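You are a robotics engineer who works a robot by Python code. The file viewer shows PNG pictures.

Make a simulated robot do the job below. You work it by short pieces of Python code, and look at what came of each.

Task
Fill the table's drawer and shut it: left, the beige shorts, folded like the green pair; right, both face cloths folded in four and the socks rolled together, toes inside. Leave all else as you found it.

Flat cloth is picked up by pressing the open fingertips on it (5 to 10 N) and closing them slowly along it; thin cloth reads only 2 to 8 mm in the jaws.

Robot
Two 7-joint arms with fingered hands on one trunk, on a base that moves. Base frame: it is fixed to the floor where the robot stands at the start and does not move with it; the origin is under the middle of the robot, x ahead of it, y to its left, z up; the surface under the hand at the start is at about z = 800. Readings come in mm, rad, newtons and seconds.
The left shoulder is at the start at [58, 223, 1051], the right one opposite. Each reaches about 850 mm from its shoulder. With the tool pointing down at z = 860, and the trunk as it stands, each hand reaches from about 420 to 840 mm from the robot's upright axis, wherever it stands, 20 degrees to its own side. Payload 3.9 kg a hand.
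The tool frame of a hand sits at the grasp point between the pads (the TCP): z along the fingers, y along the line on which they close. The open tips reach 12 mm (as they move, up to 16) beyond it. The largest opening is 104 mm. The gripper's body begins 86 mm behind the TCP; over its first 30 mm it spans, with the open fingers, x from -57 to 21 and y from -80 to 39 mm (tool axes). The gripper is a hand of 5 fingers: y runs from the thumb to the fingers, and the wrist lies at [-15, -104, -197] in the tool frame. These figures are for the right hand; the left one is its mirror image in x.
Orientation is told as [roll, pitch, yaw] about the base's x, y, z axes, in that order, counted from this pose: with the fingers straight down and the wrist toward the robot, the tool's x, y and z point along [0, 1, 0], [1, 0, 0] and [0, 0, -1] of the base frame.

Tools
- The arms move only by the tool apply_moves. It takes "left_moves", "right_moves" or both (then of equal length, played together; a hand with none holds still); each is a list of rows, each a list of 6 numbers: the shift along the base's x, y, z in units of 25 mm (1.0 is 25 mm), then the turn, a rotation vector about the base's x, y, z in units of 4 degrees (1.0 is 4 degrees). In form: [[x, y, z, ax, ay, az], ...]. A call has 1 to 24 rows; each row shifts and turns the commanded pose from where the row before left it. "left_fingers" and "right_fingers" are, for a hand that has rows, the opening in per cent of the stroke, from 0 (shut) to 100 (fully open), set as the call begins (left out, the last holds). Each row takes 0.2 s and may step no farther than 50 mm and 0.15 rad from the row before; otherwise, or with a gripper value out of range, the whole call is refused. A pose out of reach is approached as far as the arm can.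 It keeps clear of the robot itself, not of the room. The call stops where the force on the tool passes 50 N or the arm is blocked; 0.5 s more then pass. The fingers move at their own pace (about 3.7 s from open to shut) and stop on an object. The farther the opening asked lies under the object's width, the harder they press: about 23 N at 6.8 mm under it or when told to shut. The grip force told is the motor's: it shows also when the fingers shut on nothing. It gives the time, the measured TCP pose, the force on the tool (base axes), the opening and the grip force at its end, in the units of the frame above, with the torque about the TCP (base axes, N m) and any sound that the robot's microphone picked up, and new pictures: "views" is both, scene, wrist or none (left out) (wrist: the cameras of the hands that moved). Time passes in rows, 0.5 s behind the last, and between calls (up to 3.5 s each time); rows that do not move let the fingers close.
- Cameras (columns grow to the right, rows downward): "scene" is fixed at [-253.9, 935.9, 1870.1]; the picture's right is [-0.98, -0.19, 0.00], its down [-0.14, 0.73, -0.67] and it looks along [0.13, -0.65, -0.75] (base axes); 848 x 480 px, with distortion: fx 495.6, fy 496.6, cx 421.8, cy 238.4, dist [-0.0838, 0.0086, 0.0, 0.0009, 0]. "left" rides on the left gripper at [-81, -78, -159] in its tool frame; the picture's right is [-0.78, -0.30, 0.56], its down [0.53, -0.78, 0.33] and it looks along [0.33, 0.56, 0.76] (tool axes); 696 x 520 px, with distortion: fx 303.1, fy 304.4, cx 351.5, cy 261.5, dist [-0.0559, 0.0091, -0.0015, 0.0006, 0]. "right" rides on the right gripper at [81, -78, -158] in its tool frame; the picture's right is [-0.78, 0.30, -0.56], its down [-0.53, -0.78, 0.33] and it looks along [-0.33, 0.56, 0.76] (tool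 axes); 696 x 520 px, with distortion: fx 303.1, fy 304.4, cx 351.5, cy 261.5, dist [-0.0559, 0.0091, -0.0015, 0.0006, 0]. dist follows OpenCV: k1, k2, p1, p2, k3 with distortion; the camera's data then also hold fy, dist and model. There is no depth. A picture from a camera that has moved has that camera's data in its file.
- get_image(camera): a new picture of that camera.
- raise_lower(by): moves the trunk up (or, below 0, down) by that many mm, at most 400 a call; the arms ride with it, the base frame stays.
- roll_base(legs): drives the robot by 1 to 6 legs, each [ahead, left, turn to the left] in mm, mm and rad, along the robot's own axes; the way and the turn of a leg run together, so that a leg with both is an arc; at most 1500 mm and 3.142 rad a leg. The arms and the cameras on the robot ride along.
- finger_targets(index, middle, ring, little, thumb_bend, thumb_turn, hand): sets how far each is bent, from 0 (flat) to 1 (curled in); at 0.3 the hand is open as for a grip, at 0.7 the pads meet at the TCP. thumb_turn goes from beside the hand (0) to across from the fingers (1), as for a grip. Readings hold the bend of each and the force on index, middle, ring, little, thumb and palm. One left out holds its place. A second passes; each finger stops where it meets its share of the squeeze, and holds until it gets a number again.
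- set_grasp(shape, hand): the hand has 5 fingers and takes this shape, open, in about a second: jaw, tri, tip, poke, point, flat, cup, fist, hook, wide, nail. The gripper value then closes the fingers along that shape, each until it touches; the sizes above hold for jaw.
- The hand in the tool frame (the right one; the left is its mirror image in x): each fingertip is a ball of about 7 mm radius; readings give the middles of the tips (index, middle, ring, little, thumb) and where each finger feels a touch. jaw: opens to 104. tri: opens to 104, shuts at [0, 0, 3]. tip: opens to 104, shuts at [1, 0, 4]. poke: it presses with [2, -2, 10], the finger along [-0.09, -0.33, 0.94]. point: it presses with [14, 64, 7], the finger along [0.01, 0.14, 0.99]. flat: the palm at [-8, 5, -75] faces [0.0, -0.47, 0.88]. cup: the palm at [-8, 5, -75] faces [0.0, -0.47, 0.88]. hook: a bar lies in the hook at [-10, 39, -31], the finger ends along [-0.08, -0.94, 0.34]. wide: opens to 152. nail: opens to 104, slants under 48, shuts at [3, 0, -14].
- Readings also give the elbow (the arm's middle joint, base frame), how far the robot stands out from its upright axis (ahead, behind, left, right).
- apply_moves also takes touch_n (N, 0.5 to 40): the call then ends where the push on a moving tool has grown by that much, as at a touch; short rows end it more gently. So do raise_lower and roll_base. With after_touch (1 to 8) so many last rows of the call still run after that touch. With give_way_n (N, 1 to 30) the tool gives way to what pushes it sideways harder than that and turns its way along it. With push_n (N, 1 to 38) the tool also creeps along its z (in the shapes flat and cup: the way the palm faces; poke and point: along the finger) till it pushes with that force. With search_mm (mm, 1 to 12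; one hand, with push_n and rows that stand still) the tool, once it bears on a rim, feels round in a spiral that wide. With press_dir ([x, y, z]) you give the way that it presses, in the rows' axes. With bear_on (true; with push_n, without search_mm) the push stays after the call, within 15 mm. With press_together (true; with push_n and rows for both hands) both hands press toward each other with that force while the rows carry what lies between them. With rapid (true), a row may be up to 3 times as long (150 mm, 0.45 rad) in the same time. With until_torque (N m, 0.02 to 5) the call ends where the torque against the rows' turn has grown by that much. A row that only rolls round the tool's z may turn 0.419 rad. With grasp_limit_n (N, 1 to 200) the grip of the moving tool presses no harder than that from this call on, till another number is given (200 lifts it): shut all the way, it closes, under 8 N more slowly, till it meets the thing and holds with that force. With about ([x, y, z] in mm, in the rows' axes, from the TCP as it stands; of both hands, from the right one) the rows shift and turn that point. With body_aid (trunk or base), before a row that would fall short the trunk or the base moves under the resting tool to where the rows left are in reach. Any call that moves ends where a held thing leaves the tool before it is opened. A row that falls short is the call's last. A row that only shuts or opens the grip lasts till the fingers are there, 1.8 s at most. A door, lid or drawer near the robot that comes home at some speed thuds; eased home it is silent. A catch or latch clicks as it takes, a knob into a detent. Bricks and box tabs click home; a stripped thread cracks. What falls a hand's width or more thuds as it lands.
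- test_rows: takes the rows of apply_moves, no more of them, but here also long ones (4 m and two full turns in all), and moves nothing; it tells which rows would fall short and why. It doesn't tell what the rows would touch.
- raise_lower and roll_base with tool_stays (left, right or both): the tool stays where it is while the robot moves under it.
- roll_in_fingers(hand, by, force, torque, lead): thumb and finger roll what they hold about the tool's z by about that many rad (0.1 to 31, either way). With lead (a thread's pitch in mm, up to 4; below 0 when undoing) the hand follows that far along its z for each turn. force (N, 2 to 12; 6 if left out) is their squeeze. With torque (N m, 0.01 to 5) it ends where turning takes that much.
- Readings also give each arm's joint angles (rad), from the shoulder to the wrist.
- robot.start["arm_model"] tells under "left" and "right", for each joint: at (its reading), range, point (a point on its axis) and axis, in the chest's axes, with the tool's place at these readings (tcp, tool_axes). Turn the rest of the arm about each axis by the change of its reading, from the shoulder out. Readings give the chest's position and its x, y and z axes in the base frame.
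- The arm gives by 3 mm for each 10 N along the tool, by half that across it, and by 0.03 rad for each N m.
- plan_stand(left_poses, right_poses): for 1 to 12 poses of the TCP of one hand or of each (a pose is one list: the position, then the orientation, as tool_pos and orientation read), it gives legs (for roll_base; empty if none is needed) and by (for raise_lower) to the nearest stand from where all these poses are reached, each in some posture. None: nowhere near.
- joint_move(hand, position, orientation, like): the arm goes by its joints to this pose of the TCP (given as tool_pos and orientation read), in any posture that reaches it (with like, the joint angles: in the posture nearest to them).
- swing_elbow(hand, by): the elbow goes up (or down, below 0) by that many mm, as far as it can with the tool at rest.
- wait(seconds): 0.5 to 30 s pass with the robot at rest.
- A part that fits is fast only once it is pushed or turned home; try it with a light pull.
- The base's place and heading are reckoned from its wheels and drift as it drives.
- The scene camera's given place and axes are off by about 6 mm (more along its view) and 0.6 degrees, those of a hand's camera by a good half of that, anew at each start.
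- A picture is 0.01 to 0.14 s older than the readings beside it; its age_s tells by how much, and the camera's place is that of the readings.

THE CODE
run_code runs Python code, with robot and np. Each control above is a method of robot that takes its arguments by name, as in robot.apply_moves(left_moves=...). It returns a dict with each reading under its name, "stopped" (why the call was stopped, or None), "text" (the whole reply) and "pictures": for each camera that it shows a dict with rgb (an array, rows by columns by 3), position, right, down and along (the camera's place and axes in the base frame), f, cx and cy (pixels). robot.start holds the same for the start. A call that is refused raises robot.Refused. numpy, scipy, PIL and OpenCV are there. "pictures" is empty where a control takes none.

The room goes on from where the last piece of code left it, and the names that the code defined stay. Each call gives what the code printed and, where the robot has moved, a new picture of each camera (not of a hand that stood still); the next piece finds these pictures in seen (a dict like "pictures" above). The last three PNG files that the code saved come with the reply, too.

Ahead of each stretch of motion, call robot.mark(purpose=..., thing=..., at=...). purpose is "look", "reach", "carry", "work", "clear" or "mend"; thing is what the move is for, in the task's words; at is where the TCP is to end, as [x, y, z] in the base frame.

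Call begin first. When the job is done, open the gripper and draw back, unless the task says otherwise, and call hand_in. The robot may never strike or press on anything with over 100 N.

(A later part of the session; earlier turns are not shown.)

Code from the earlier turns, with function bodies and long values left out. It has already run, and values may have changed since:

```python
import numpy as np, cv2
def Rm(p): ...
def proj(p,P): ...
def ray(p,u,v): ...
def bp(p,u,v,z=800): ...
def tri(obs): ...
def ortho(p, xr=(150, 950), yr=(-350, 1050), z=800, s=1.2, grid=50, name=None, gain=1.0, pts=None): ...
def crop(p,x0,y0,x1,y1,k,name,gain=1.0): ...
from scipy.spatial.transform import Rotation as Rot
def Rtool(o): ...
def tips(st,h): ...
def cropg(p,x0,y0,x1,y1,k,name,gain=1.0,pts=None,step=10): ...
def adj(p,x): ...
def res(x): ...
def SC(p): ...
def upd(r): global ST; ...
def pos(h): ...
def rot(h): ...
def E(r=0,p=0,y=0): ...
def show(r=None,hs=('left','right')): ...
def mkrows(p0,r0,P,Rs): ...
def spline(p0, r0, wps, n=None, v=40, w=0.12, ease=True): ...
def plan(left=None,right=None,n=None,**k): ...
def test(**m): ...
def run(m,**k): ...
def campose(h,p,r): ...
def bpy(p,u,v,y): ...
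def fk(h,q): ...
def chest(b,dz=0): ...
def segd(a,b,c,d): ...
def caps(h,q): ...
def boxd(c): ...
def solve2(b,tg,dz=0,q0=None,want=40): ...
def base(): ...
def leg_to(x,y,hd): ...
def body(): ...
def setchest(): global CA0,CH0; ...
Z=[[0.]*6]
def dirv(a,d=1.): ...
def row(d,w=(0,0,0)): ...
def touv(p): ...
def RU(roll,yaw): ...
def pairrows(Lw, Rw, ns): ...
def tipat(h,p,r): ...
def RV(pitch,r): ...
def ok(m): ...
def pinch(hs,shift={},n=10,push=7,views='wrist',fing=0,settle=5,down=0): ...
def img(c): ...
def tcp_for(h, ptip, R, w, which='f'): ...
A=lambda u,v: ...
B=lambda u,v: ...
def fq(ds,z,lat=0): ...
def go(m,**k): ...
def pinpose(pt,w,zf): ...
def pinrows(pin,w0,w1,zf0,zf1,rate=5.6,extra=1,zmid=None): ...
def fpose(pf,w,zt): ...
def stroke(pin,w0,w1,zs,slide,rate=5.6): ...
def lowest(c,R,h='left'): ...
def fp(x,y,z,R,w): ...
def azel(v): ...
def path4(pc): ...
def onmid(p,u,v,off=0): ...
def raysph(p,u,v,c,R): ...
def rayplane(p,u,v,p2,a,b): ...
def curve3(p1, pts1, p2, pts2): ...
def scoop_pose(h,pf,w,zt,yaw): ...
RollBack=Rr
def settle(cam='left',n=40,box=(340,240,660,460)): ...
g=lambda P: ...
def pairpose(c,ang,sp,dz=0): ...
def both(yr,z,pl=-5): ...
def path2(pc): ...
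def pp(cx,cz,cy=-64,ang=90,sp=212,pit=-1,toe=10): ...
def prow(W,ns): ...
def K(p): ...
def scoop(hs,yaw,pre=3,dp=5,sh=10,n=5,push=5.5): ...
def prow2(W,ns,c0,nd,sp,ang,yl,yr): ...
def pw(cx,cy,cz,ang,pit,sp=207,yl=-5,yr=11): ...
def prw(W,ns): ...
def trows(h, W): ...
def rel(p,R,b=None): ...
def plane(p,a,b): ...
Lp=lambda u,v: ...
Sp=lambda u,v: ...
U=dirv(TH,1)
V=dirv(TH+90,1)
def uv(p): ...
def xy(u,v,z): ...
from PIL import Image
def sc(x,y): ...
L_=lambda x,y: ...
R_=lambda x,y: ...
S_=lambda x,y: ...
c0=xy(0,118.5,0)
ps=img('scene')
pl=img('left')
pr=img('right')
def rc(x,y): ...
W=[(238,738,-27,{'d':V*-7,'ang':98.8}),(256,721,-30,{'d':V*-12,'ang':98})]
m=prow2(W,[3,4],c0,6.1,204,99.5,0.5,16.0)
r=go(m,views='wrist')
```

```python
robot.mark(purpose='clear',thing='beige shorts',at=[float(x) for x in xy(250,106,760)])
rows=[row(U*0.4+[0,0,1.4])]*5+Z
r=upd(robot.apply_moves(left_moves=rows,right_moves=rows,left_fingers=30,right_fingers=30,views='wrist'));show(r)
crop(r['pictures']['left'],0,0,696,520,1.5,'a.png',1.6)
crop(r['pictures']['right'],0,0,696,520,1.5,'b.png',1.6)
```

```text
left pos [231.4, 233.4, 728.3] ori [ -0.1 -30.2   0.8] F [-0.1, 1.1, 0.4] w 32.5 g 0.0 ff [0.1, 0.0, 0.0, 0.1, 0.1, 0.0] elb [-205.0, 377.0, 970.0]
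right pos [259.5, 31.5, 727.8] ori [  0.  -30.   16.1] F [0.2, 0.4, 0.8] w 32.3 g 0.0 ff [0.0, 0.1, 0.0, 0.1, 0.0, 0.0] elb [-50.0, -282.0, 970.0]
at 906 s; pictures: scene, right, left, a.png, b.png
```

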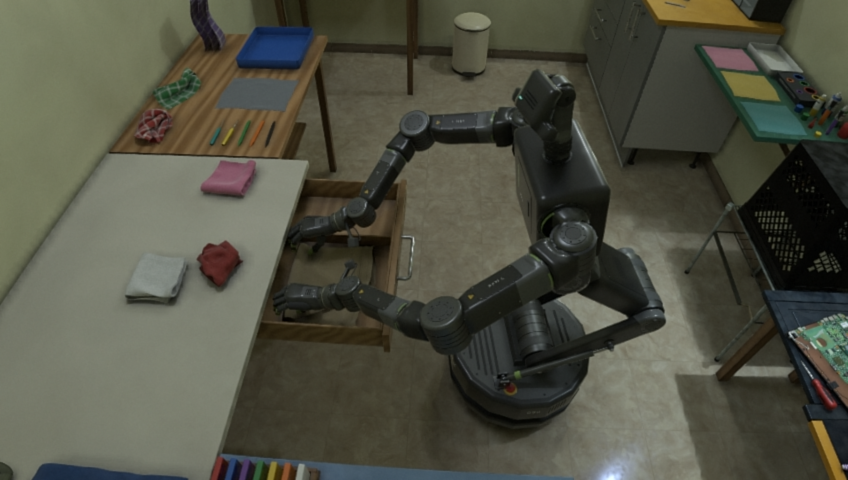

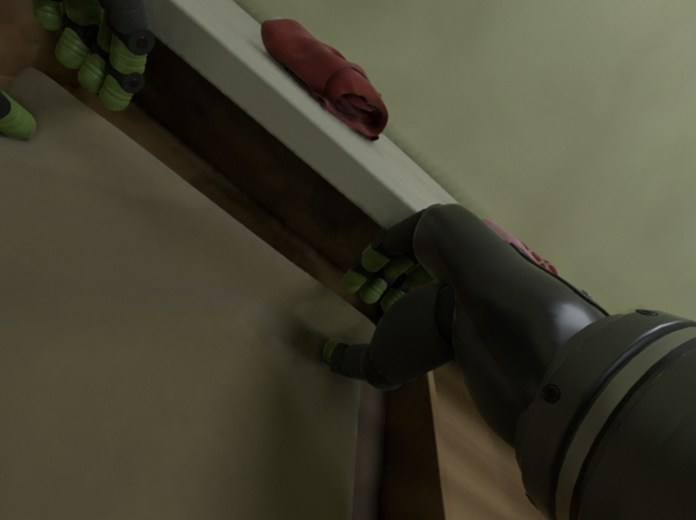

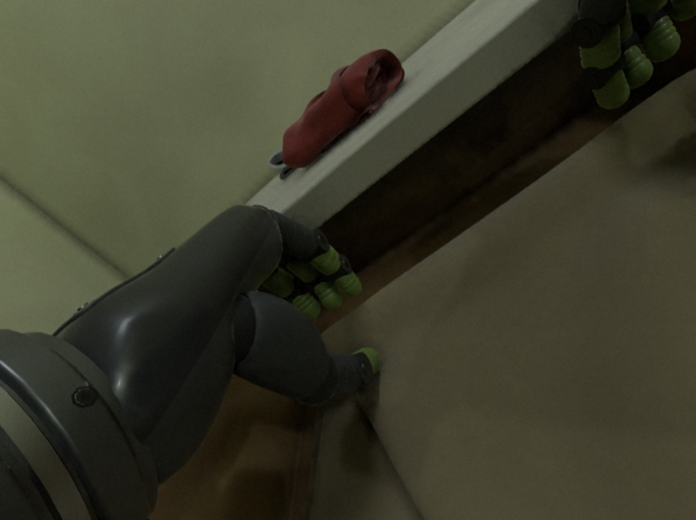

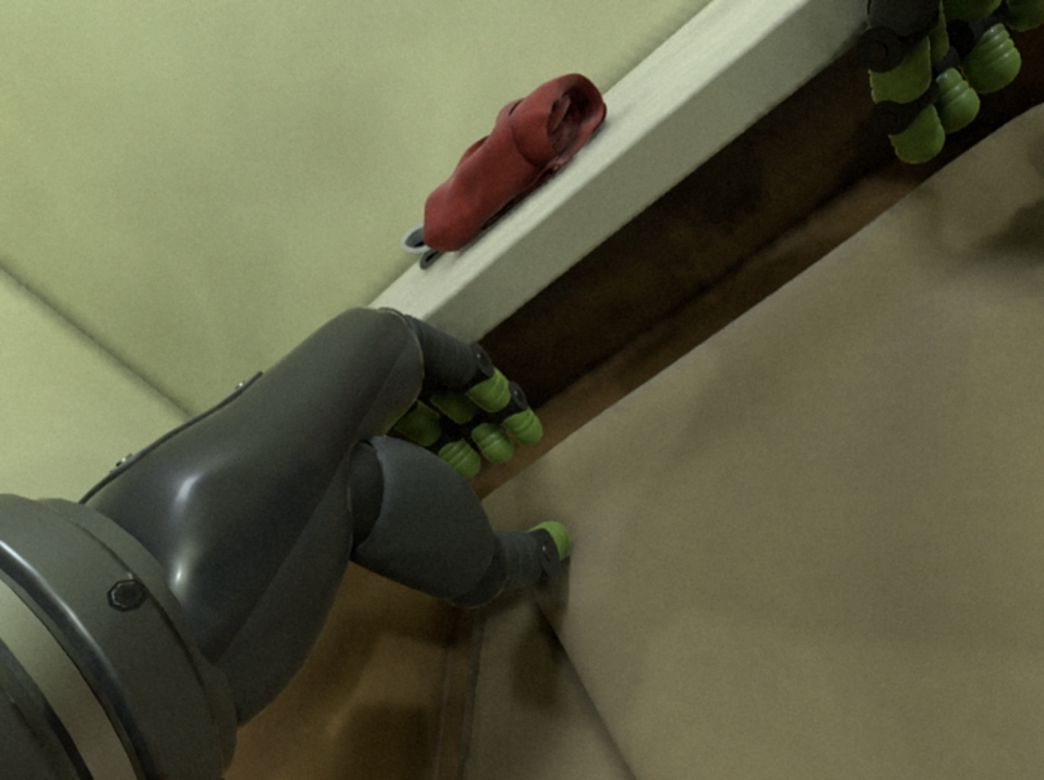

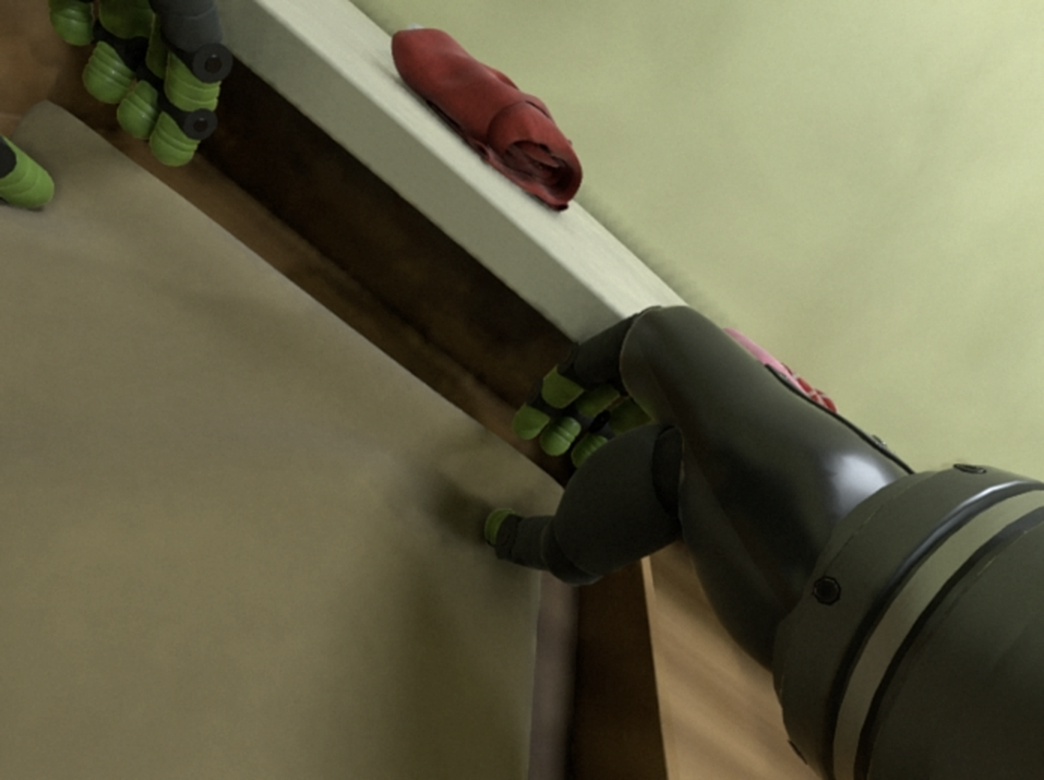

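```python
ps=img('scene')
ortho(ps,(250,750),(-280,450),815,1.4,name='a.png',gain=1.3)
def tw(p,R,bn):
    # pose given in the world for planned base bn=(x,y,deg) -> equivalent pose at the present base
    Zn=Rot.from_euler('z',np.radians(bn[2]));pr_=Zn.inv().apply(np.array(p,float)-[bn[0],bn[1],0]);return rel(pr_,Zn.inv()*R)
def tst(h,W,bn,pre=True):
    WW=[tw(p,R,bn) for p,R in W]
    if pre: WW=[(pos(h)+[-50,0,200],rot(h))]+WW
    t=robot.test_rows(**trows(h,WW))['text'];return t[:420]
for bn in [(-215,60,-12),(-215,0,-5),(-230,20,-20)]:
    print(bn)
    print(' sock',tst('left',[((430,205,930),E(0,-5,-30)),((430,205,820),E(0,0,-30)),((430,205,930),E(0,0,-30)),((200,-50,900),E(0,0,-60)),((85,-148,830),E(0,0,-84)),((85,-148,715),E(0,0,-84))],bn))
    print(' sock6',tst('left',[((200,-50,900),E(0,0,-20)),((85,-148,830),E(0,0,6)),((85,-148,715),E(0,0,6))],bn))
    print(' white',tst('left',[((540,280,900),E(0,-15,0)),((540,280,815),E(0,-15,0)),((350,280,815),E(0,-15,0)),((460,280,850),E(0,10,0)),((460,280,815),E(0,18,0)),((440,280,1000),E(0,5,0)),((150,-140,950),E(0,0,6)),((150,-140,840),E(0,-5,6)),((270,-130,720),E(0,-30,6))],bn))
```

```text
(-215, 60, -12)
 sock every row is in reach
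left fingertips at the last pose, as now bent (base frame): [[-110.0, -130.0, 711.0], [-95.0, -121.0, 711.0], [-80.0, -113.0, 715.0], [-67.0, -108.0, 727.0], [-129.0, -85.0, 712.0]]
 sock6 every row is in reach
left fingertips at the last pose, as now bent (base frame): [[-93.0, -101.0, 711.0], [-102.0, -86.0, 711.0], [-110.0, -71.0, 715.0], [-115.0, -58.0, 727.0], [-139.0, -120.0, 712.0]]
 white every row is in reach
left fingertips at the last pose, as now bent (base frame): [[67.0, -9.0, 728.0], [59.0, 6.0, 728.0], [48.0, 20.0, 731.0], [38.0, 30.0, 743.0], [27.0, -25.0, 704.0]]
(-215, 0, -5)
 sock every row is in reach
left fingertips at the last pose, as now bent (base frame): [[-141.0, -116.0, 711.0], [-126.0, -110.0, 711.0], [-110.0, -103.0, 715.0], [-96.0, -100.0, 727.0], [-155.0, -69.0, 712.0]]
 sock6 every row is in reach
left fingertips at the last pose, as now bent (base frame): [[-121.0, -89.0, 711.0], [-128.0, -74.0, 711.0], [-135.0, -58.0, 715.0], [-137.0, -44.0, 727.0], [-169.0, -103.0, 712.0]]
 white every row is in reach
left fingertips at the last pose, as now bent (base frame): [[49.0, -18.0, 728.0], [42.0, -2.0, 728.0], [34.0, 13.0, 731.0], [25.0, 24.0, 743.0], [7.0, -29.0, 704.0]]
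(-230, 20, -20)
 sock every row is in reach
left fingertips at the last pose, as now bent (base frame): [[-110.0, -36.0, 711.0], [-96.0, -26.0, 711.0], [-83.0, -15.0, 715.0], [-70.0, -9.0, 727.0], [-135.0, 6.0, 712.0]]
 sock6 every row is in reach
left fingertips at the last pose, as now bent (base frame): [[-97.0, -5.0, 711.0], [-108.0, 8.0, 711.0], [-118.0, 22.0, 715.0], [-125.0, 34.0, 727.0], [-140.0, -31.0, 712.0]]
 white every row is in reach
left fingertips at the last pose, as now bent (base frame): [[49.0, 108.0, 728.0], [38.0, 121.0, 728.0], [26.0, 134.0, 731.0], [15.0, 142.0, 743.0], [11.0, 86.0, 704.0]]
at 906 s; pictures: scene, a.png
```

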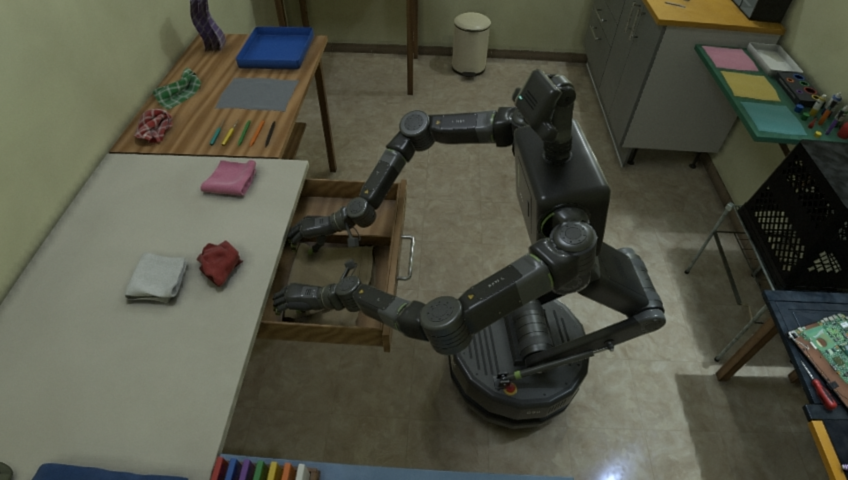

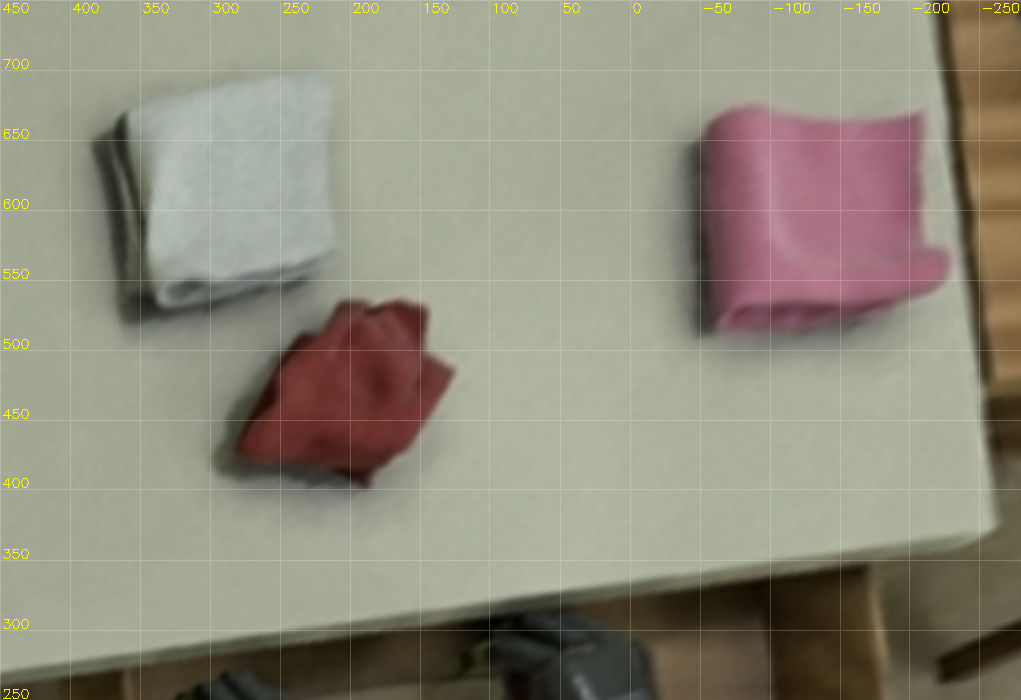

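```python
pL,RL=rel([545,255,960],E(0,-8,-12));pR,RR=rel([440,-340,1000],E(0,-5,25))
l0=pos('left');r0=pos('right')
Lw=[(l0-U*12+[0,0,30],E(0,-28,0.5)),(l0-U*70+[0,0,130],E(0,-18,0.5)),(pL,RL)]
Rw=[(r0-U*12+[0,0,30],E(0,-28,16)),(r0-U*70+[0,-25,130],E(0,-18,18)),(pR,RR)]
robot.mark(purpose='clear',thing='beige shorts',at=[float(x) for x in pL])
r=go(pairrows(Lw,Rw,[3,4,11]),left_fingers=90,right_fingers=50,views='both');show(r)
```

```text
left pos [3.8, 323.4, 960.1] ori [ 0.  -7.9  0.1] F [0.0, 0.7, 0.3] w 93.7 g 0.0 ff [0.0, 0.1, 0.1, 0.1, 0.1, 0.1] elb [-391.0, 490.0, 1149.0]
right pos [27.9, -279.9, 999.9] ori [ 0.2 -5.1 36.9] F [0.7, 0.9, 0.2] w 53.1 g 0.0 ff [0.0, 0.1, 0.1, 0.0, 0.0, 0.0] elb [-262.0, -557.0, 1067.0]
at 910 s; pictures: scene, right, left
```

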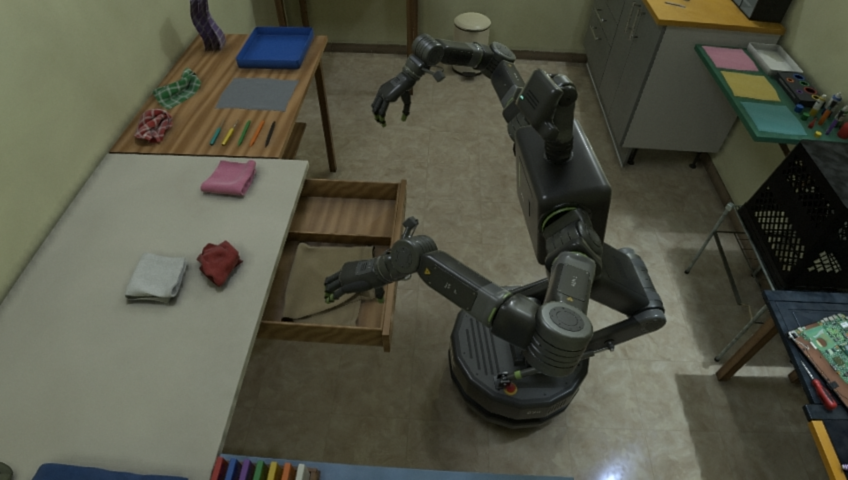

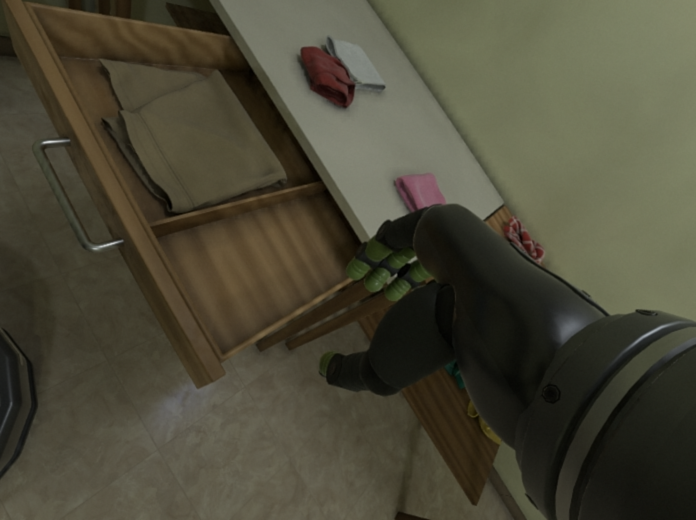

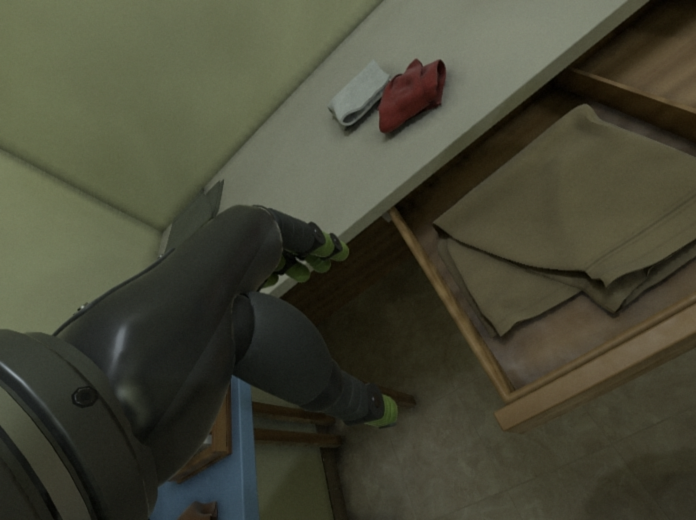

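```python
pl=img('left');pr=img('right');ps=SC(img('scene'))
ortho(pl,(-70,340),(-80,340),702,2.2,name='a.png',gain=1.6)
ortho(pr,(-70,340),(-80,340),702,2.2,name='b.png',gain=1.6)
crop(pl,400,70,696,380,3.2,'c.png',1.6)
```

```text
at 910 s; pictures: a.png, b.png, c.png
```

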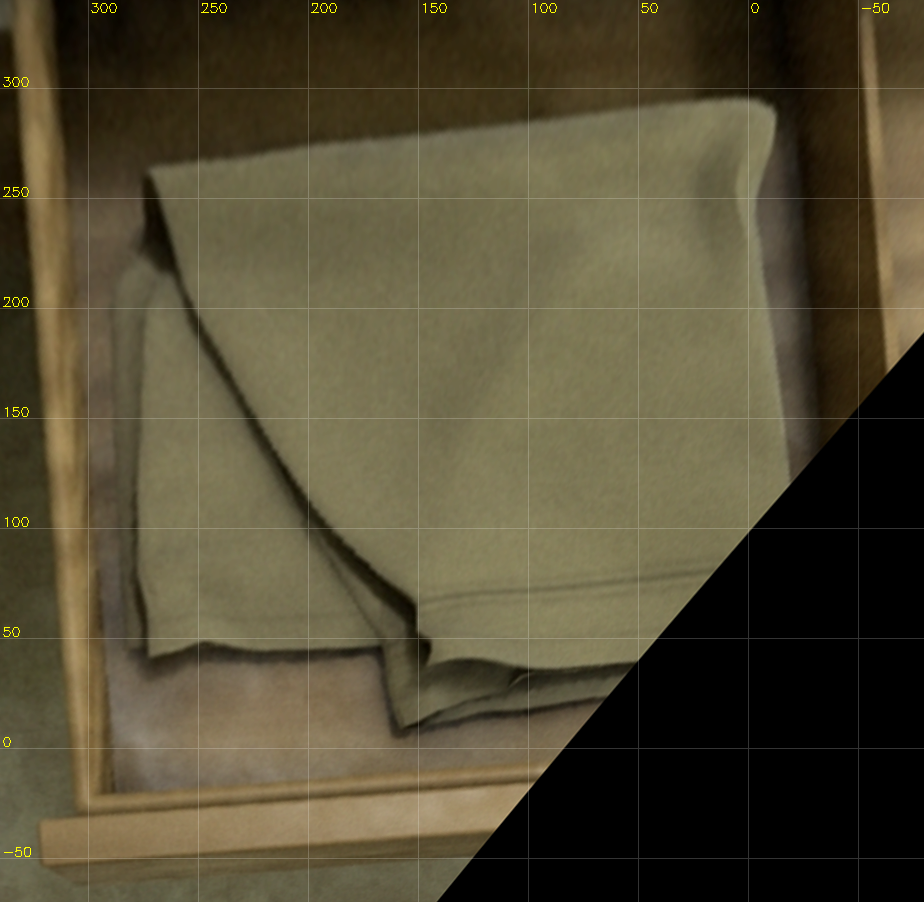

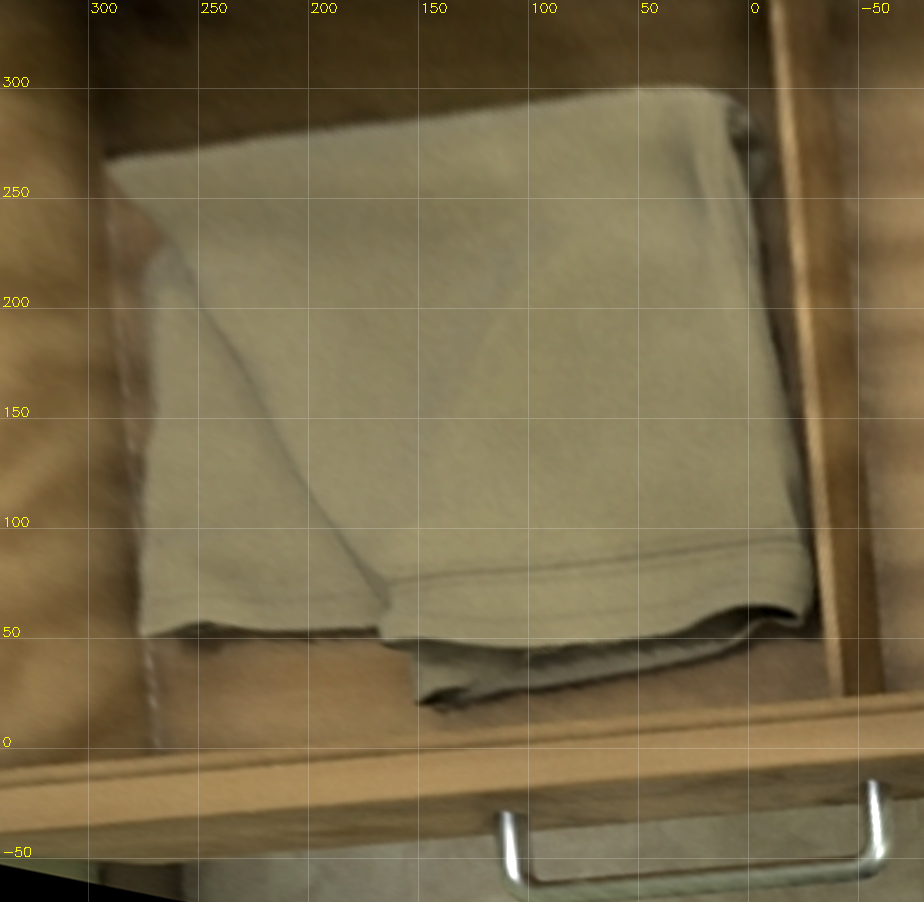

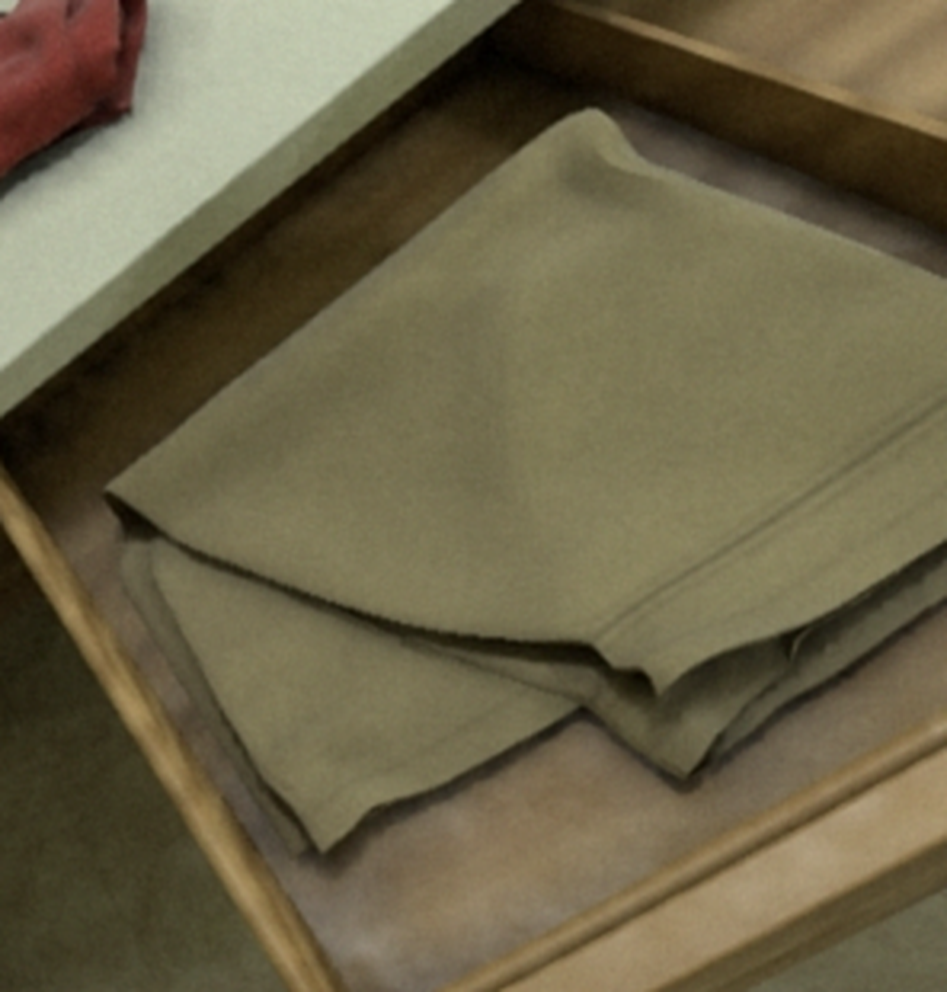

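```python
robot.mark(purpose='reach',thing='socks',at=[430.,205.,820.])
lg=leg_to(-222,40,-10);print(lg)
r=upd(robot.roll_base(legs=[lg]));show(r);print(base(),np.degrees(base()[2]))
pl=img('left');pr=img('right');ps=SC(img('scene'))
ortho(pl,(280,720),(60,420),815,2.2,name='a.png',gain=1.4)
ortho(pr,(280,720),(-250,420),815,1.5,name='b.png',gain=1.4)
ortho(ps,(280,720),(-250,420),815,1.5,name='c.png',gain=1.4)
```

```text
[255.95798327961364, 76.5766474855502, -0.38853292519943294]
left pos [356.9, 199.0, 959.2] ori [  0.   -7.8 -21.8] F [0.5, 1.0, 0.3] w 93.7 g 0.1 ff [0.0, 0.0, 0.0, 0.0, 0.0, 0.0] elb [53.0, 501.0, 1149.0]
right pos [154.4, -369.5, 999.5] ori [ 0.2 -5.  15. ] F [0.7, -0.1, 0.2] w 53.1 g 0.1 ff [0.0, 0.0, 0.1, 0.0, 0.1, 0.0] elb [-218.0, -519.0, 1067.0]
[-2.267e+02  3.890e+01 -1.690e-01] -9.682986737710912
at 912 s; pictures: scene, right, left, a.png, b.png, c.png
```

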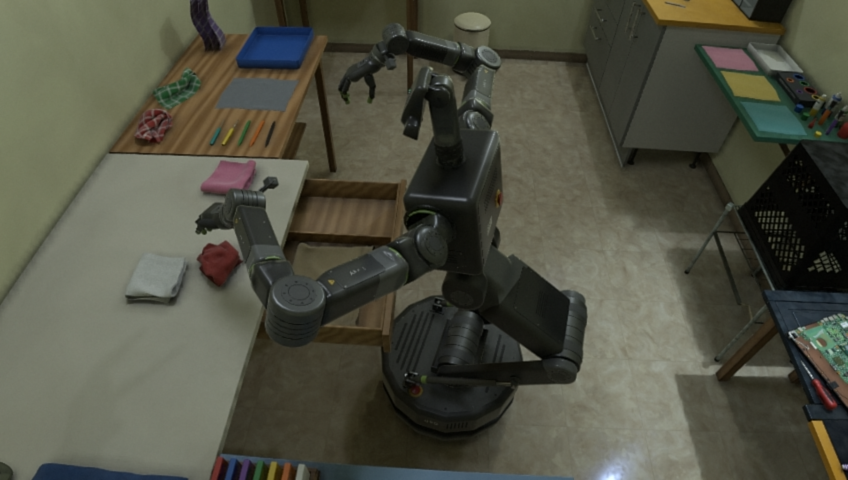

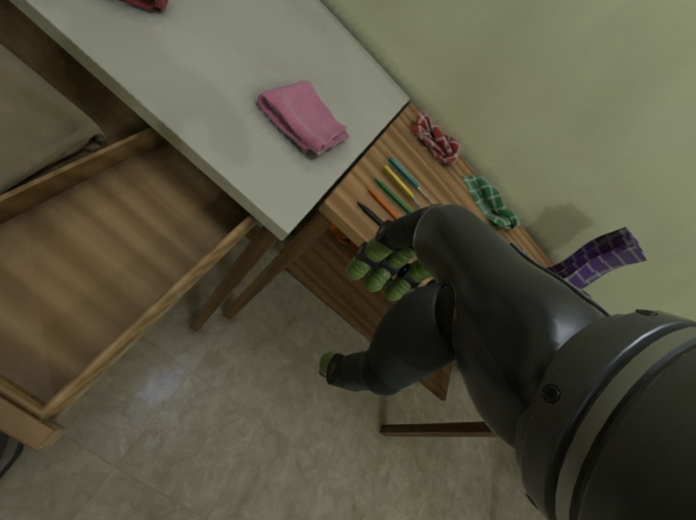

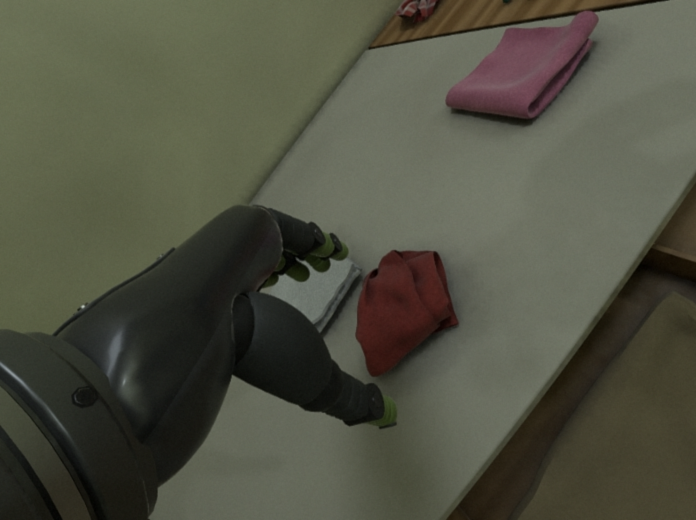

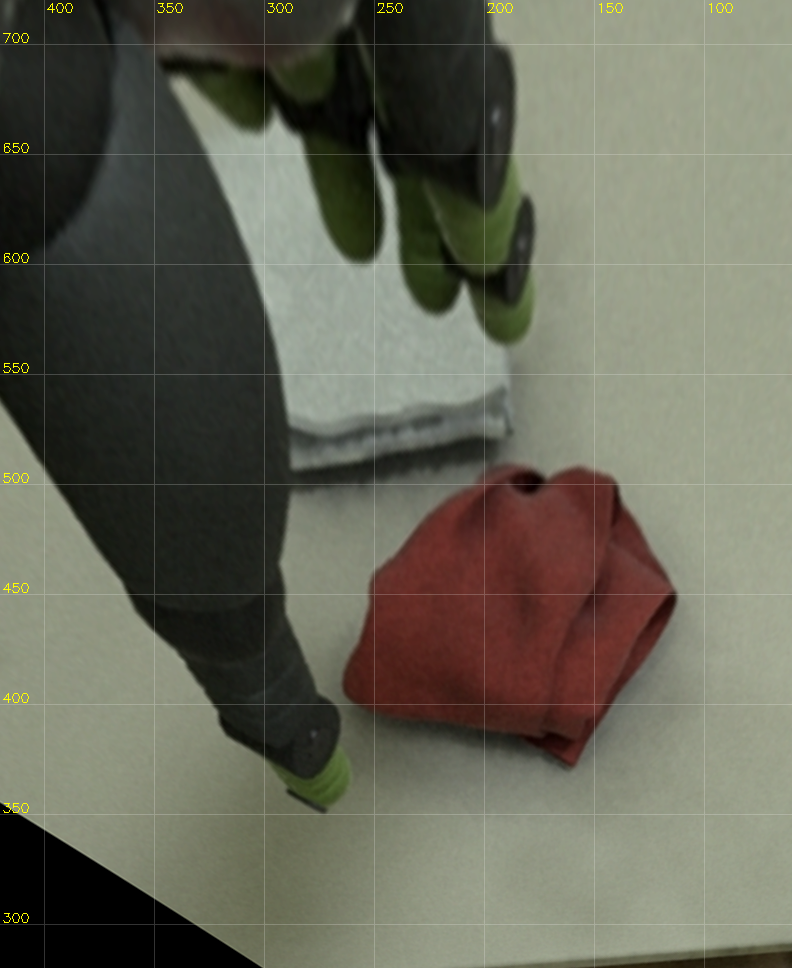

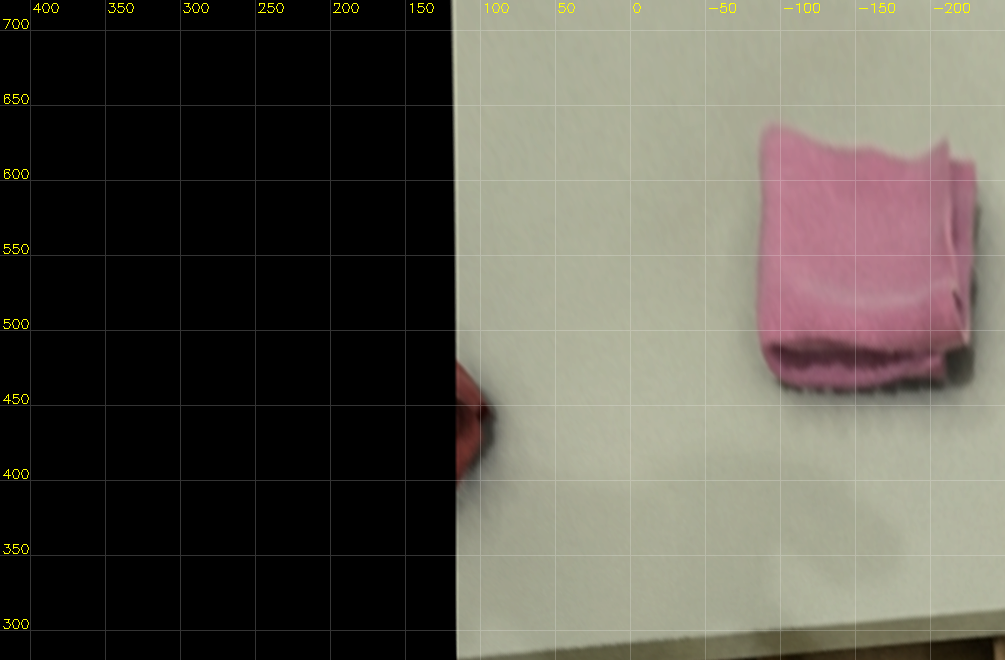

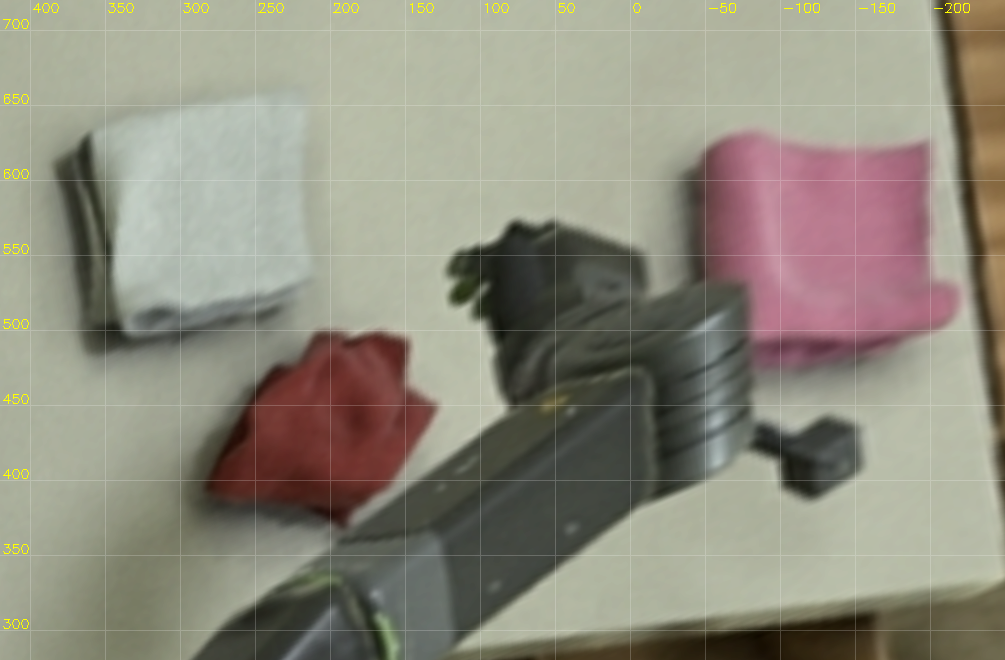

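```python
crop(pl,335,230,480,390,6.5,'a.png',1.9)
crop(ps,185,228,255,298,13,'b.png',1.9)
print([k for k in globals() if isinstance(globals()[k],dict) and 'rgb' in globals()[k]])
```

```text
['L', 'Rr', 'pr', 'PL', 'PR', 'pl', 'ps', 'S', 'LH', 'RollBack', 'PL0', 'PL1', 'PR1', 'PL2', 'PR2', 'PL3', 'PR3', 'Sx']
at 912 s; pictures: a.png, b.png
```

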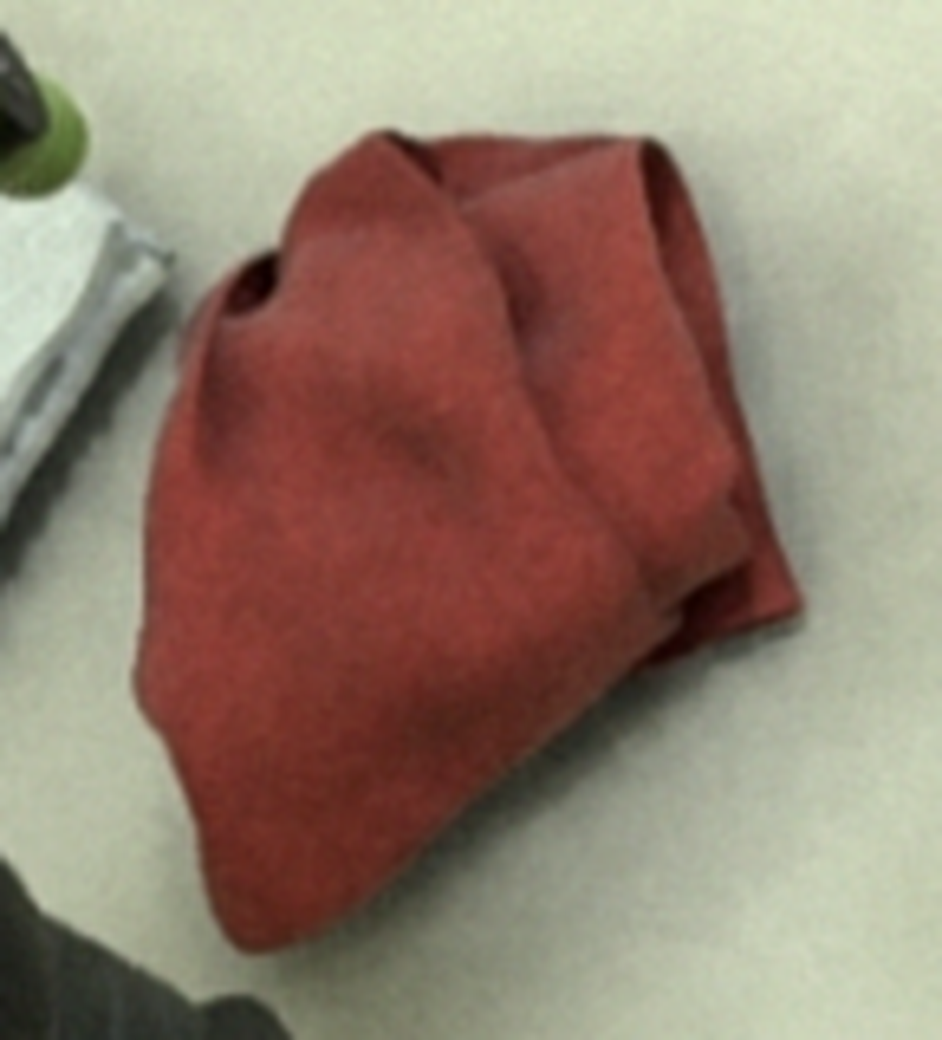

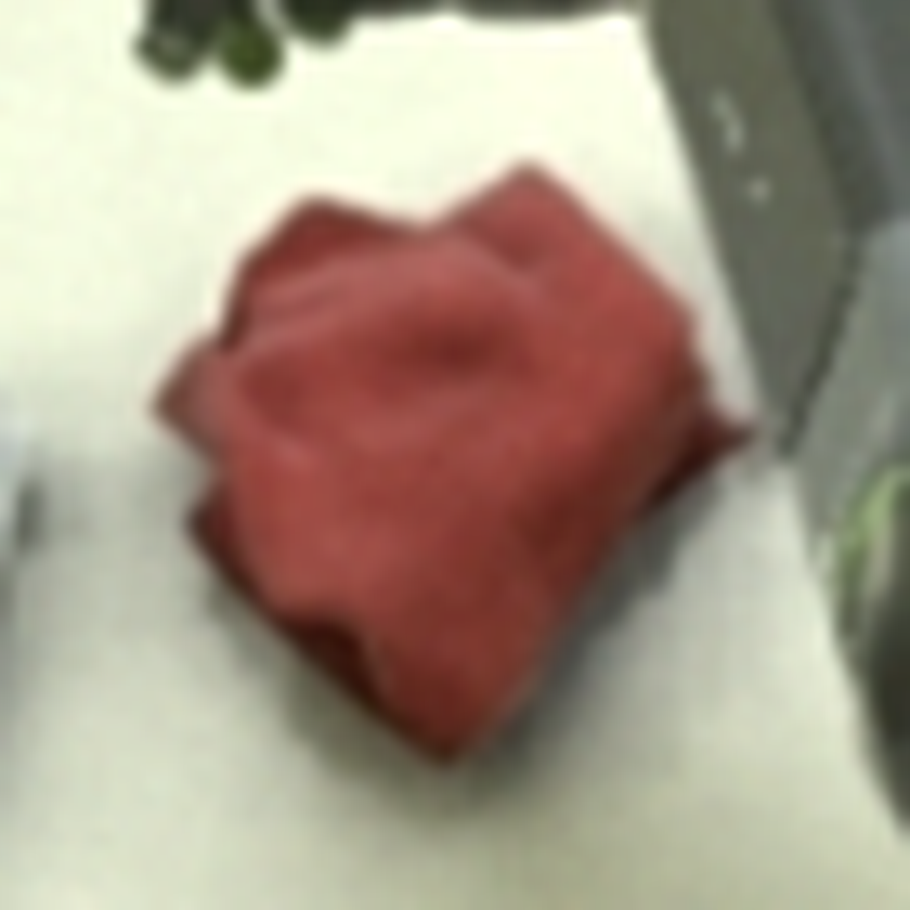

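```python
p=RollBack;print(p['position'],p['along'])
q=proj(p,[[435,205,820]])[0];print(q)
x0=int(max(0,q[0]-130));y0=int(max(0,q[1]-130))
crop(p,x0,y0,min(696,x0+260),min(520,y0+260),3.8,'a.png',1.9)
crop(p,0,0,696,520,1.3,'b.png',1.4)
```

```text
[573.1 146.1 982.5] [-0.1002  0.6088 -0.787 ]
[196.50919726 105.82302109]
at 912 s; pictures: a.png, b.png
```

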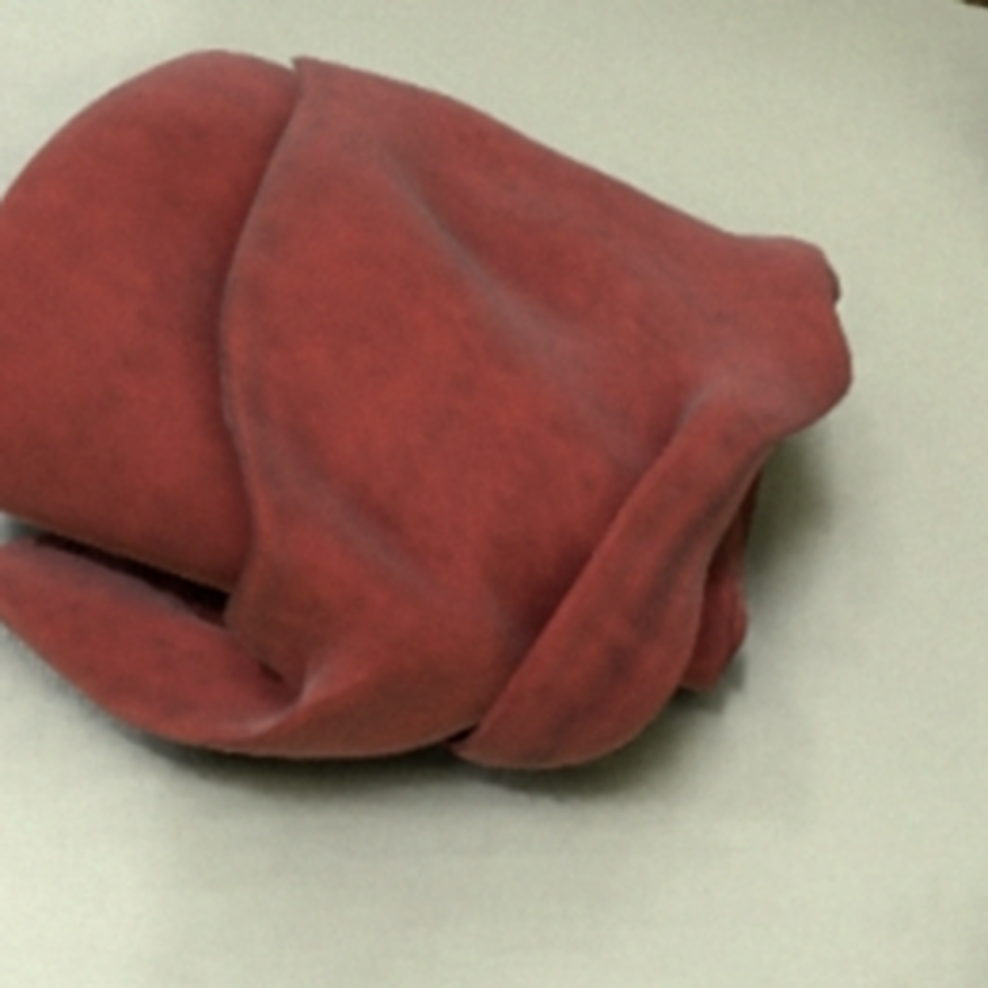

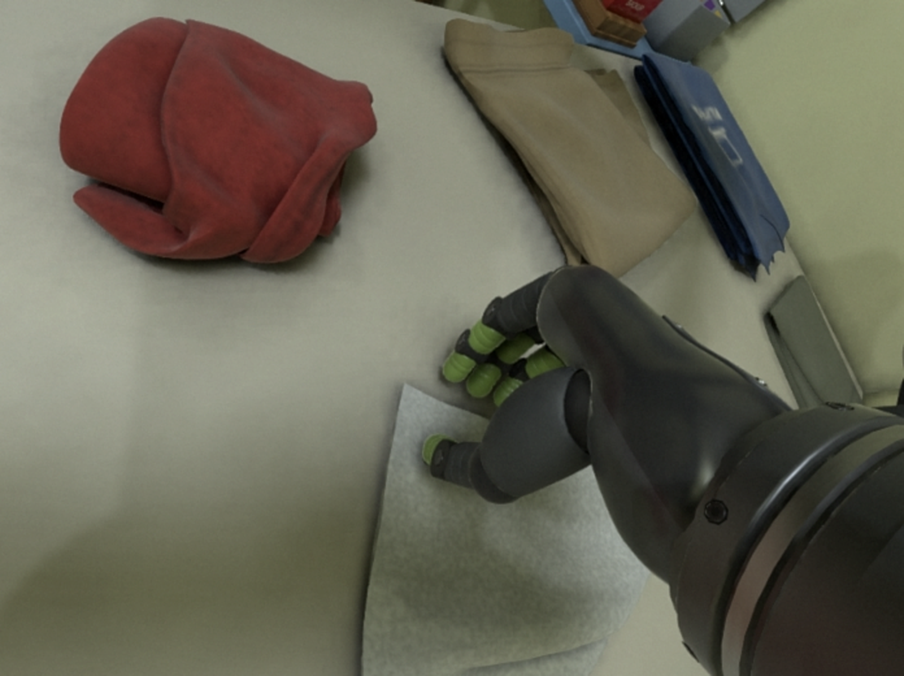

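```python
a=ortho(RollBack,(330,560),(80,330),808,2.2,grid=25,gain=1.6)
b=ortho(ps,(330,560),(80,330),808,2.2,grid=25,gain=1.3)
c=ortho(pl,(330,560),(55,305),808,2.2,grid=25,gain=1.6)
Image.fromarray(np.hstack([a,b,c])).save('a.png')
ortho(pr,(-80,400),(-340,0),757,2,name='b.png',gain=1.5)
ortho(pr,(-80,400),(-340,0),692,2,name='c.png',gain=1.5)
```

```text
at 912 s; pictures: a.png, b.png, c.png
```

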